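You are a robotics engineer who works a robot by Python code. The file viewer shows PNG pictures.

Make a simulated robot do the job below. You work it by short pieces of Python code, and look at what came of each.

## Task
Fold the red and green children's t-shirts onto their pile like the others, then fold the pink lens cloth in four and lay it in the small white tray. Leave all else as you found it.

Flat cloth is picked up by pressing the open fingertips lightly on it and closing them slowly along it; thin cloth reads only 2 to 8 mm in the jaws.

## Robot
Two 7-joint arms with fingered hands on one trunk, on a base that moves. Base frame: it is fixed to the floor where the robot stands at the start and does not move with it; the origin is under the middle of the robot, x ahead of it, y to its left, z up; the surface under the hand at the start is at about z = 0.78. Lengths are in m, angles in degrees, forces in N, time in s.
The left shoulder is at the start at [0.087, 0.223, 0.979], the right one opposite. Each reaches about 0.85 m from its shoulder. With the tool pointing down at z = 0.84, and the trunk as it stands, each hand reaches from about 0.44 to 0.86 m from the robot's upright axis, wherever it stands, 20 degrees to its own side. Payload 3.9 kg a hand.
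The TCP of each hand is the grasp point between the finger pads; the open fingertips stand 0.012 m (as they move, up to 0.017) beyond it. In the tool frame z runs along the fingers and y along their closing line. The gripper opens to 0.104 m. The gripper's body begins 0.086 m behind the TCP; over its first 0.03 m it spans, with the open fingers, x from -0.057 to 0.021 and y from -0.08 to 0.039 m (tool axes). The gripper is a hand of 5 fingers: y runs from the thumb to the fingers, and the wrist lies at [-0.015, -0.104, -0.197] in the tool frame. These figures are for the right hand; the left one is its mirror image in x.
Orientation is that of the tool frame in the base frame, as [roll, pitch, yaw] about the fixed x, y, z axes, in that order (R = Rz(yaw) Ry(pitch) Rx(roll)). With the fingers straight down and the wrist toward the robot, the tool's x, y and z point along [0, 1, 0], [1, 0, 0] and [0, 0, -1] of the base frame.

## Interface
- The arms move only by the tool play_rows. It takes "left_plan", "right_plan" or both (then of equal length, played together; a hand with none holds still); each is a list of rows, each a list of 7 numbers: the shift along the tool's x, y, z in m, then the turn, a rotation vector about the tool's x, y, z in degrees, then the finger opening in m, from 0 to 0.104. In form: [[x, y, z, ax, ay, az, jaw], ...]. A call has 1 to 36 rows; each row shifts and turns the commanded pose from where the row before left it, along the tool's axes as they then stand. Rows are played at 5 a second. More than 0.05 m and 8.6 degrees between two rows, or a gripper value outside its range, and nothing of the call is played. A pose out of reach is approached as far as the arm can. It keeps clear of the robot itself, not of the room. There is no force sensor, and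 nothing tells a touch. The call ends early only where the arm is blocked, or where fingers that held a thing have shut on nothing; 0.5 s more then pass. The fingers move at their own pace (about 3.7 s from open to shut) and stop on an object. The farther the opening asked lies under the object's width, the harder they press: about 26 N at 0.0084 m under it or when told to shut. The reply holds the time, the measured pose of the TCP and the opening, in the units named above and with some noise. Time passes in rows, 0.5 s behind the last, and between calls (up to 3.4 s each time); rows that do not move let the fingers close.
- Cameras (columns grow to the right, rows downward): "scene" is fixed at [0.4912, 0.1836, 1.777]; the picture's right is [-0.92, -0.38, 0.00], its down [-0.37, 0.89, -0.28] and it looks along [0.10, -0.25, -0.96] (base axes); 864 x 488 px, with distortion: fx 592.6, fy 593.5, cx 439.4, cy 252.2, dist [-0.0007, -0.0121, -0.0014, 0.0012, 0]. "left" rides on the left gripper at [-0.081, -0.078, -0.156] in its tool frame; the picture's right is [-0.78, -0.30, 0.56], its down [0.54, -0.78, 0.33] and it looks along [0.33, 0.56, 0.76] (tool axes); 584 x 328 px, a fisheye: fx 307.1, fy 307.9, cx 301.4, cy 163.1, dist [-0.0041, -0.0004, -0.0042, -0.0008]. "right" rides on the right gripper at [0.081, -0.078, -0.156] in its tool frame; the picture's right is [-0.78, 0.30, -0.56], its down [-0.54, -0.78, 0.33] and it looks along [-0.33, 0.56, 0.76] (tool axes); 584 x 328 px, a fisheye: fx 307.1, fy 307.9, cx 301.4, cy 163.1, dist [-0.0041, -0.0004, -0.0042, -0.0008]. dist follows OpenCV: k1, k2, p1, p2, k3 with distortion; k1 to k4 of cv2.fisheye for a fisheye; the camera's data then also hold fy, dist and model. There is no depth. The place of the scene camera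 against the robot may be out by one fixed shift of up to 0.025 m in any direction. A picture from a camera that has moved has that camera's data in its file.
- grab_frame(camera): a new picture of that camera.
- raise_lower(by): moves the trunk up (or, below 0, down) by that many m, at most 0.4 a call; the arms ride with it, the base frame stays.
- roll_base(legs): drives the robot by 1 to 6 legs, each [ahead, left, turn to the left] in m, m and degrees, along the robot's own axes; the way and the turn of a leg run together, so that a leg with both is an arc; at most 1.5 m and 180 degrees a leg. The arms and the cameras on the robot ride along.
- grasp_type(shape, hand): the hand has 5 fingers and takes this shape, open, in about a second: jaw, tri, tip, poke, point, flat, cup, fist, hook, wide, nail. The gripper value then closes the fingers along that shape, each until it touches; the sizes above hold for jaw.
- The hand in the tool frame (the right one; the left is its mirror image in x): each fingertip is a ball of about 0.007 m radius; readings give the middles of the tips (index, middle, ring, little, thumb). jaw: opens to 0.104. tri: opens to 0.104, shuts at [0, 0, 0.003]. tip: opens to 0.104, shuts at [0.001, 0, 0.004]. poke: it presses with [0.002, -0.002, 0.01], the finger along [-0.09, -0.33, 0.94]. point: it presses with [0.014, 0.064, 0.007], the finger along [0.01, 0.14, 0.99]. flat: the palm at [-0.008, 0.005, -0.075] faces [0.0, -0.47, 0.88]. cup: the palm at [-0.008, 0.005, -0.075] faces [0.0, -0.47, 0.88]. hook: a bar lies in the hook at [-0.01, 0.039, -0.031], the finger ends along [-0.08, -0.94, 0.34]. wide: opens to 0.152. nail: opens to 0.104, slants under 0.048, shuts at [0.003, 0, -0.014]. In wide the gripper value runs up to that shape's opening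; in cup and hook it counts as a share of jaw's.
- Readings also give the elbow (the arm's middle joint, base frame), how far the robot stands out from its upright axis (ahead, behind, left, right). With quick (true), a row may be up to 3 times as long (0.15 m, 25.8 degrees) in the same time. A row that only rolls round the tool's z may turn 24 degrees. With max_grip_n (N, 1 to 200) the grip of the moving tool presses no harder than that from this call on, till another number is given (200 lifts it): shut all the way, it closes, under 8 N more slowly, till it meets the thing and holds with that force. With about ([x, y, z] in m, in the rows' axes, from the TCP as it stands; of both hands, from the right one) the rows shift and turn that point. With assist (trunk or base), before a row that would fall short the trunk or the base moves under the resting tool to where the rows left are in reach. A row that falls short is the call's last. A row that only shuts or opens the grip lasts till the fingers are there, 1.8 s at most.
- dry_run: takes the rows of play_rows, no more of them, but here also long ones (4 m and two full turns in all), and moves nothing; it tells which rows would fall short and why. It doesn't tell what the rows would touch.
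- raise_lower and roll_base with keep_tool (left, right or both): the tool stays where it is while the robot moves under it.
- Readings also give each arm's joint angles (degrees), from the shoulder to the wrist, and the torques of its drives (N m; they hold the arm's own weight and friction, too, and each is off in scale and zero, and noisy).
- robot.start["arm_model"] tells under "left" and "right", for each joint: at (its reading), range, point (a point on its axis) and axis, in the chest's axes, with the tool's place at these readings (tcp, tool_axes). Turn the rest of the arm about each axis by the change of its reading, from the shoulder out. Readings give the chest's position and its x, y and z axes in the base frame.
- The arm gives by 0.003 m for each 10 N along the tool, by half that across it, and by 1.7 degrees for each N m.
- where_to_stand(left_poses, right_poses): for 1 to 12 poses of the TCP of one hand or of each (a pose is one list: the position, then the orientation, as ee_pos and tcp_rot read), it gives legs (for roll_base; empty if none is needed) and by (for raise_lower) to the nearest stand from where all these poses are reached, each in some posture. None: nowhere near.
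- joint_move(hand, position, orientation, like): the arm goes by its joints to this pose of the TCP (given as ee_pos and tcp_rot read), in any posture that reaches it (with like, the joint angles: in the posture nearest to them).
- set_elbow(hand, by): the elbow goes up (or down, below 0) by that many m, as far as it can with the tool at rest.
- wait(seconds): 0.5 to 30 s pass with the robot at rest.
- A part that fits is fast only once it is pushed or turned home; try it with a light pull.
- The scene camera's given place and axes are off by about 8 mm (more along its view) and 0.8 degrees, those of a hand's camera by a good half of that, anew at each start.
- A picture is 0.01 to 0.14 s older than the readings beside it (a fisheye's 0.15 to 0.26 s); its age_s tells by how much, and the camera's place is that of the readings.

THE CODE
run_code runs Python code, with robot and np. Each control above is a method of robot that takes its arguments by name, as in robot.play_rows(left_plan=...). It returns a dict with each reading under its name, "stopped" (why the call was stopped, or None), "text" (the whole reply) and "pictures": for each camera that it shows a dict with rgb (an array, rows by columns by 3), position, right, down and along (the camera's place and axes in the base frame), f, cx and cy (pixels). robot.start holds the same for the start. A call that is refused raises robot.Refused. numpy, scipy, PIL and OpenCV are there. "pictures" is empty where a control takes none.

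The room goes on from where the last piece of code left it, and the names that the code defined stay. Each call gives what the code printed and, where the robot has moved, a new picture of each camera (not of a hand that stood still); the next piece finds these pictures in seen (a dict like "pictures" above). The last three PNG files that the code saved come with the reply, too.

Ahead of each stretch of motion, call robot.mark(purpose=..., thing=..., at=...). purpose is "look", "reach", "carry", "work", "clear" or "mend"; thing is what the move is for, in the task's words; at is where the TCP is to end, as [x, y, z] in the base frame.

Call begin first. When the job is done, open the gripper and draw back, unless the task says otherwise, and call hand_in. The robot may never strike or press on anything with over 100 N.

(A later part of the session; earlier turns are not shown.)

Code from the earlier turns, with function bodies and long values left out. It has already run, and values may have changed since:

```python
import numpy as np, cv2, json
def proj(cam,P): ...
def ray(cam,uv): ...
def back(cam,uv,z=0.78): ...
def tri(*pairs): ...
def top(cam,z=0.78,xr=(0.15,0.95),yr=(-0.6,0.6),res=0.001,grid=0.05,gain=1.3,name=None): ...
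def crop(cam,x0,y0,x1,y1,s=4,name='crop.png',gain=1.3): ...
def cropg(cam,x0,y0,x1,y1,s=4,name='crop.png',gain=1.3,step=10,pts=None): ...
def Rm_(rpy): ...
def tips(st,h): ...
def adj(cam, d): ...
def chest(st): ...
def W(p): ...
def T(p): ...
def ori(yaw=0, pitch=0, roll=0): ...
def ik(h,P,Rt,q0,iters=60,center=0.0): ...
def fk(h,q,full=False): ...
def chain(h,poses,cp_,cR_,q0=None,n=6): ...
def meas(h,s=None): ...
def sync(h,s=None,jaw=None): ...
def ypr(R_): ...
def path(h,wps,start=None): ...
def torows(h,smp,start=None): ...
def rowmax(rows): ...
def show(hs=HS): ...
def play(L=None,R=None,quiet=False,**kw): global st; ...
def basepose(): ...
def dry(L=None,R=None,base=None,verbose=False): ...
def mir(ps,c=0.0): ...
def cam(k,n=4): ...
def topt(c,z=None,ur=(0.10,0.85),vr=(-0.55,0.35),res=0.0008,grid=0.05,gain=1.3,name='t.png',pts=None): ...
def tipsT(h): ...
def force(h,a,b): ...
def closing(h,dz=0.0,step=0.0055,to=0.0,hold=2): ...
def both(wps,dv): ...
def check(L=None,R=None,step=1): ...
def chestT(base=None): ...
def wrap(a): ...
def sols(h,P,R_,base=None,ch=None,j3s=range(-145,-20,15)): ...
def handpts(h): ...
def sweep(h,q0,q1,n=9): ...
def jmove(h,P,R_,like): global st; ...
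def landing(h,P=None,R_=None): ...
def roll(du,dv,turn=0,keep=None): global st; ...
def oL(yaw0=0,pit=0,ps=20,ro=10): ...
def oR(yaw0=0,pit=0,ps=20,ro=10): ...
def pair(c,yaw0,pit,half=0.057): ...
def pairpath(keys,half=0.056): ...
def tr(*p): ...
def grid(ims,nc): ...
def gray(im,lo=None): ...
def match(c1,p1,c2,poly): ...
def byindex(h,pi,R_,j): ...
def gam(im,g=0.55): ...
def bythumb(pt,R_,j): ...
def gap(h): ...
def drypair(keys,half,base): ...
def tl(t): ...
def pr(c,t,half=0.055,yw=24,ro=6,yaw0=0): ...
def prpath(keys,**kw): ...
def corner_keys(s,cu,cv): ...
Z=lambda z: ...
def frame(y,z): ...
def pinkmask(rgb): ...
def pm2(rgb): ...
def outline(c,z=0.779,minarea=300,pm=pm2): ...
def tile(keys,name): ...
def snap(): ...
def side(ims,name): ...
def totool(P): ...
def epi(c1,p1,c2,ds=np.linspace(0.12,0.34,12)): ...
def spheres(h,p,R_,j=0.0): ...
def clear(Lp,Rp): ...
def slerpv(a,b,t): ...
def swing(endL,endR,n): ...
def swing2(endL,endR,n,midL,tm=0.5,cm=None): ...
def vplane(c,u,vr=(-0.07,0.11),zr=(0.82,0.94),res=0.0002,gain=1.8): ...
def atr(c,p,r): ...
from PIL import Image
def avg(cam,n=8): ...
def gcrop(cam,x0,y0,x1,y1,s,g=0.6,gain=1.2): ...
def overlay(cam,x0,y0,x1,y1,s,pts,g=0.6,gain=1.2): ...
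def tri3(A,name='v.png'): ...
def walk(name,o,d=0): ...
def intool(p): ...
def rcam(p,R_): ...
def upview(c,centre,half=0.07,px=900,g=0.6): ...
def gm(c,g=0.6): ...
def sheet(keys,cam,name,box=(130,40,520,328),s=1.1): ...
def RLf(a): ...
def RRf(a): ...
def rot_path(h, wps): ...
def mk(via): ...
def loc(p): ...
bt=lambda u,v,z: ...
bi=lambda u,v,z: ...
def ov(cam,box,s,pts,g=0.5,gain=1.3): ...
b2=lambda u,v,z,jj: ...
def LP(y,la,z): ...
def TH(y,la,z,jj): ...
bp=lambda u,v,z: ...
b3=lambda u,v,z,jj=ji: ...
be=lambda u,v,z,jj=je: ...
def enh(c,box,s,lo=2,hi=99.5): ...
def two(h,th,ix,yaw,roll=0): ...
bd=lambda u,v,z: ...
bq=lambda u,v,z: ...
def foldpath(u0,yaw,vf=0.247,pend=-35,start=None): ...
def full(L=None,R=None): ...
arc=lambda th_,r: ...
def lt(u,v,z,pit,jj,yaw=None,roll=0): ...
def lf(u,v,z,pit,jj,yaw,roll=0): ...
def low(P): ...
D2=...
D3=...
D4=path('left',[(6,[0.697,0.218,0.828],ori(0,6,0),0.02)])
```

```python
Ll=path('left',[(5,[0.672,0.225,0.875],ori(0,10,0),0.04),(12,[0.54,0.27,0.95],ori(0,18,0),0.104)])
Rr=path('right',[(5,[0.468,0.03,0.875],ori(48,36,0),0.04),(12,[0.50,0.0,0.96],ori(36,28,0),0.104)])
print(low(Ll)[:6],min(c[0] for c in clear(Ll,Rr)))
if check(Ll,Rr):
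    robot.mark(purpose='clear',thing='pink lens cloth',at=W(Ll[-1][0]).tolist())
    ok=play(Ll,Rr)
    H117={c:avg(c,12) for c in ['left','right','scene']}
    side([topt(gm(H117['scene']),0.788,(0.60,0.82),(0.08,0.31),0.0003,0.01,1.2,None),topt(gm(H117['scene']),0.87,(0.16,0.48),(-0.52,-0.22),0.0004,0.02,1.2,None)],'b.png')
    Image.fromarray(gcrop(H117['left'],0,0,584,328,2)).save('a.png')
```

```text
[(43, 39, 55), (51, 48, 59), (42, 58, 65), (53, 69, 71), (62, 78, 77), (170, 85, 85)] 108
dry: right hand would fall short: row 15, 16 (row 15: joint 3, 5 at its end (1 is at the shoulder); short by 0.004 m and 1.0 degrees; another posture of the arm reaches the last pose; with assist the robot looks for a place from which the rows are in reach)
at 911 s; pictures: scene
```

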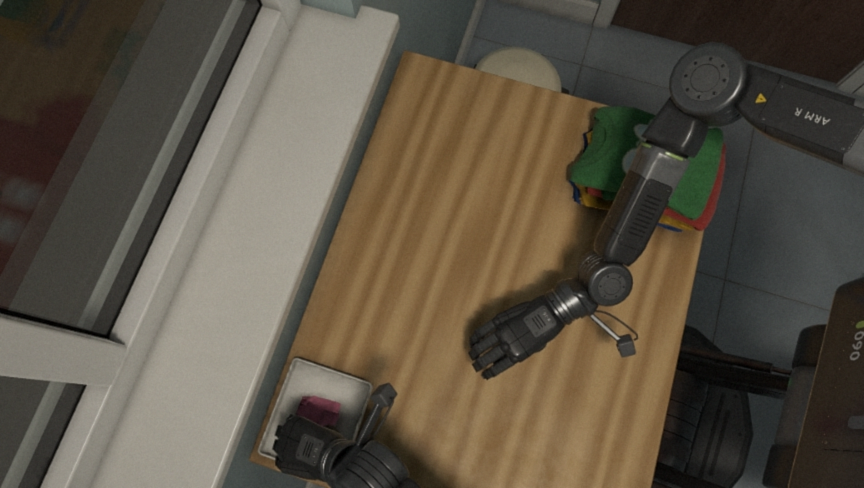

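```python
Rr=path('right',[(17,[0.48,0.045,0.94],ori(54,36,0),0.104)])
print(min(c[0] for c in clear(Ll,Rr)))
if check(Ll,Rr):
    robot.mark(purpose='clear',thing='pink lens cloth',at=W(Ll[-1][0]).tolist())
    ok=play(Ll,Rr)
    H117={c:avg(c,12) for c in ['left','right','scene']}
    side([topt(gm(H117['scene']),0.788,(0.60,0.82),(0.08,0.31),0.0003,0.01,1.2,None),topt(gm(H117['scene']),0.87,(0.16,0.48),(-0.52,-0.22),0.0004,0.02,1.2,None)],'b.png')
    Image.fromarray(gcrop(H117['left'],0,0,584,328,2)).save('a.png')
```

```text
98
dry: every row is in reach
left pos [0.5412 0.27   0.9481] ypr [-0.1 17.8 -0.3] err mm [ 1.2 -0.  -1.9] open 0.0978 q [ 27  68 -34 120  27 -58  56] elbow [0.15 0.48 1.09]
right pos [0.475  0.0429 0.9396] ypr [52.6 35.9  0. ] err mm [-5.  -2.1 -0.4] open 0.1013 q [  90   22 -120  108  154   30  -63] elbow [ 0.31 -0.39  1.19]
t 914.7 stopped None chest [-0.0014, -0.0257, 1.2017]
at 922 s; pictures: scene, right, left, b.png, a.png
```

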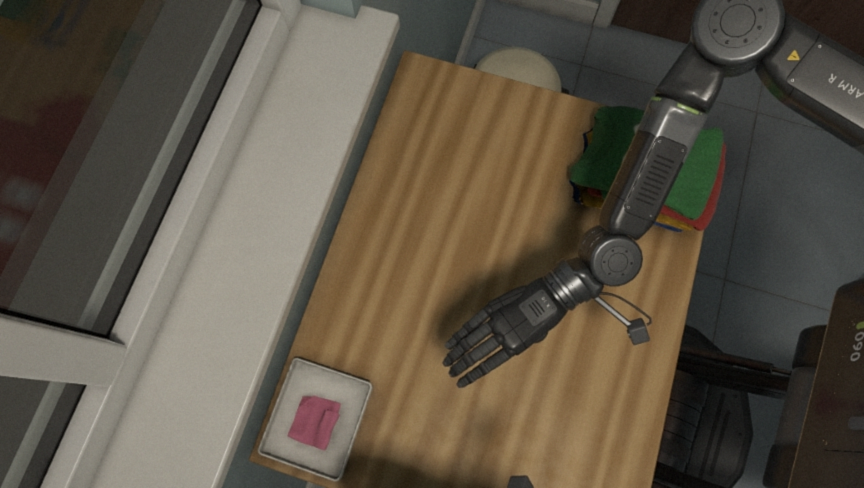

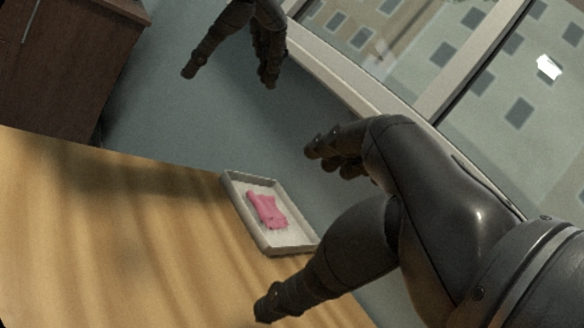

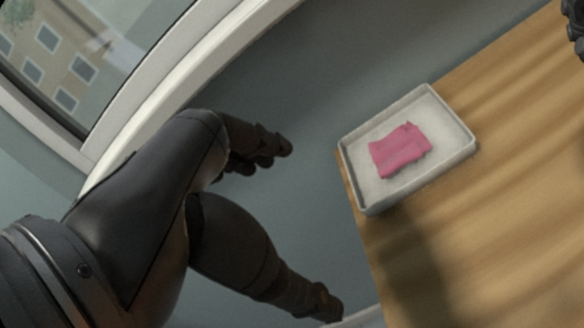

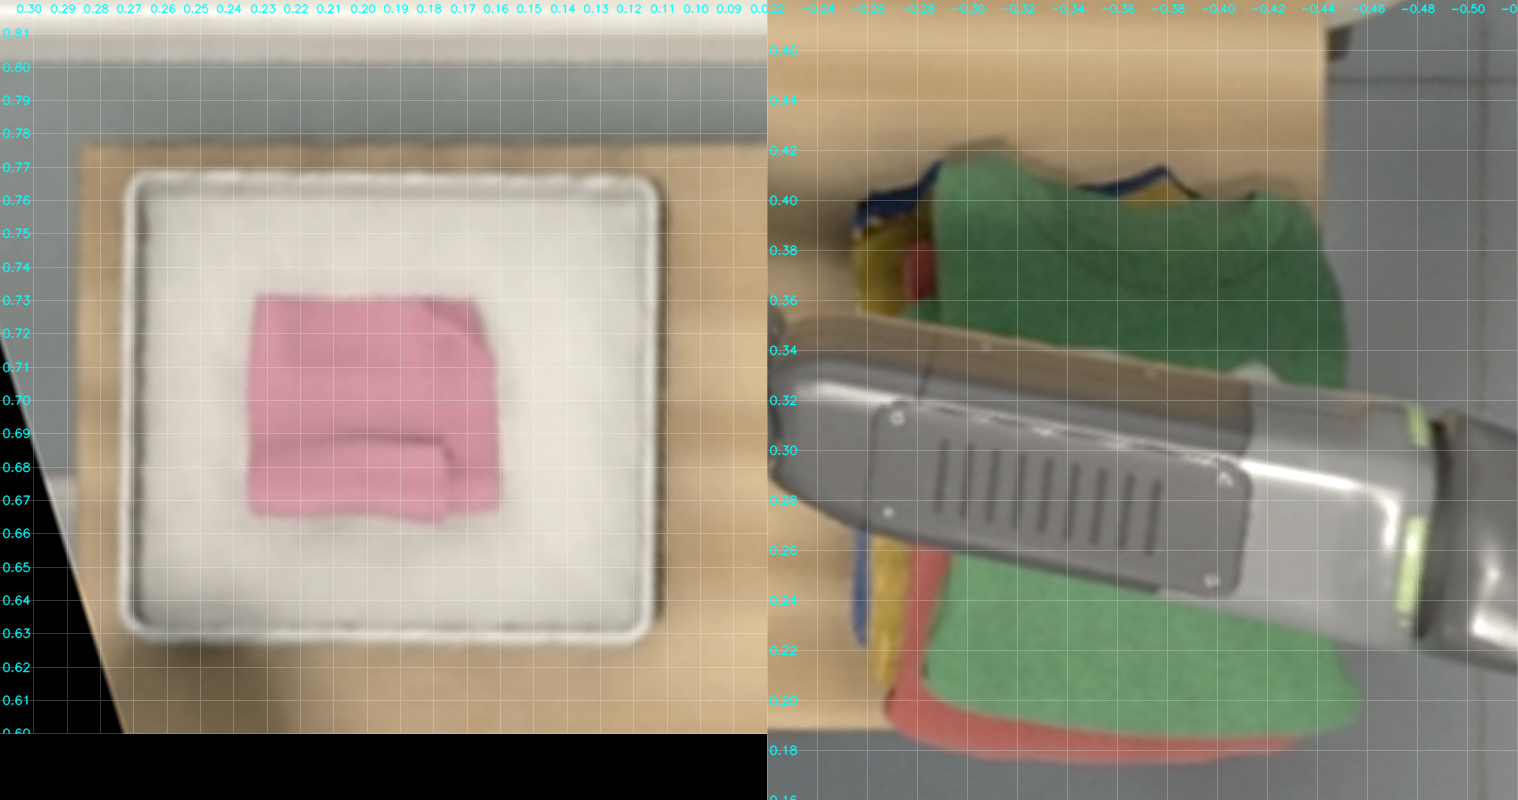

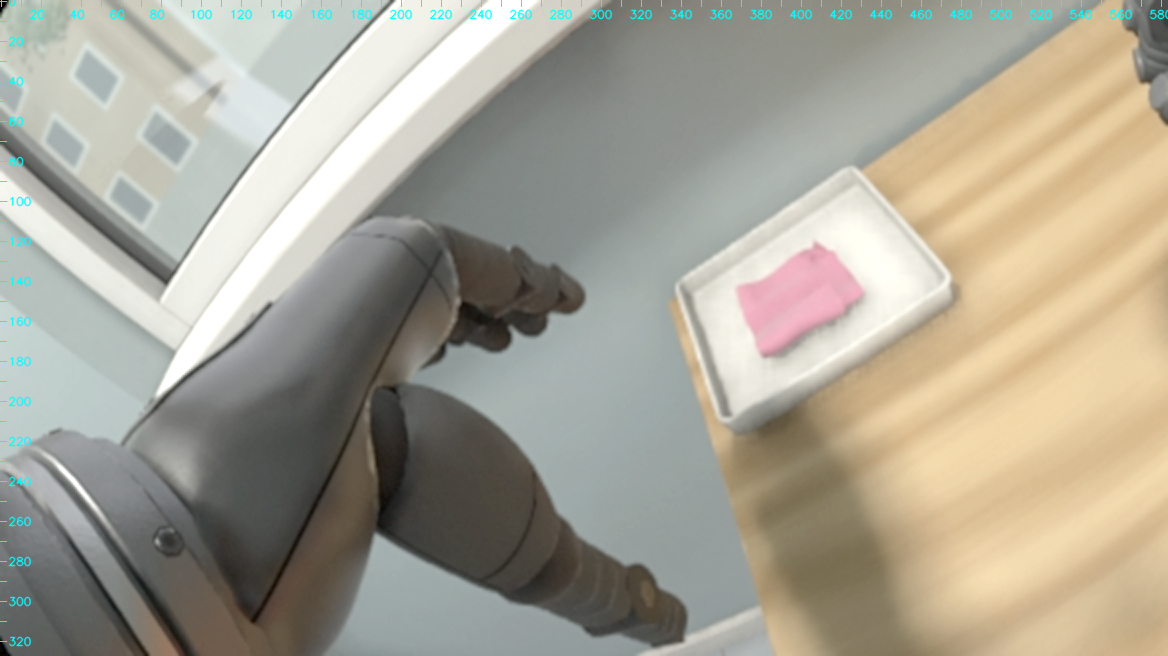

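Request:
hand_in()

```text
Handed in.
```

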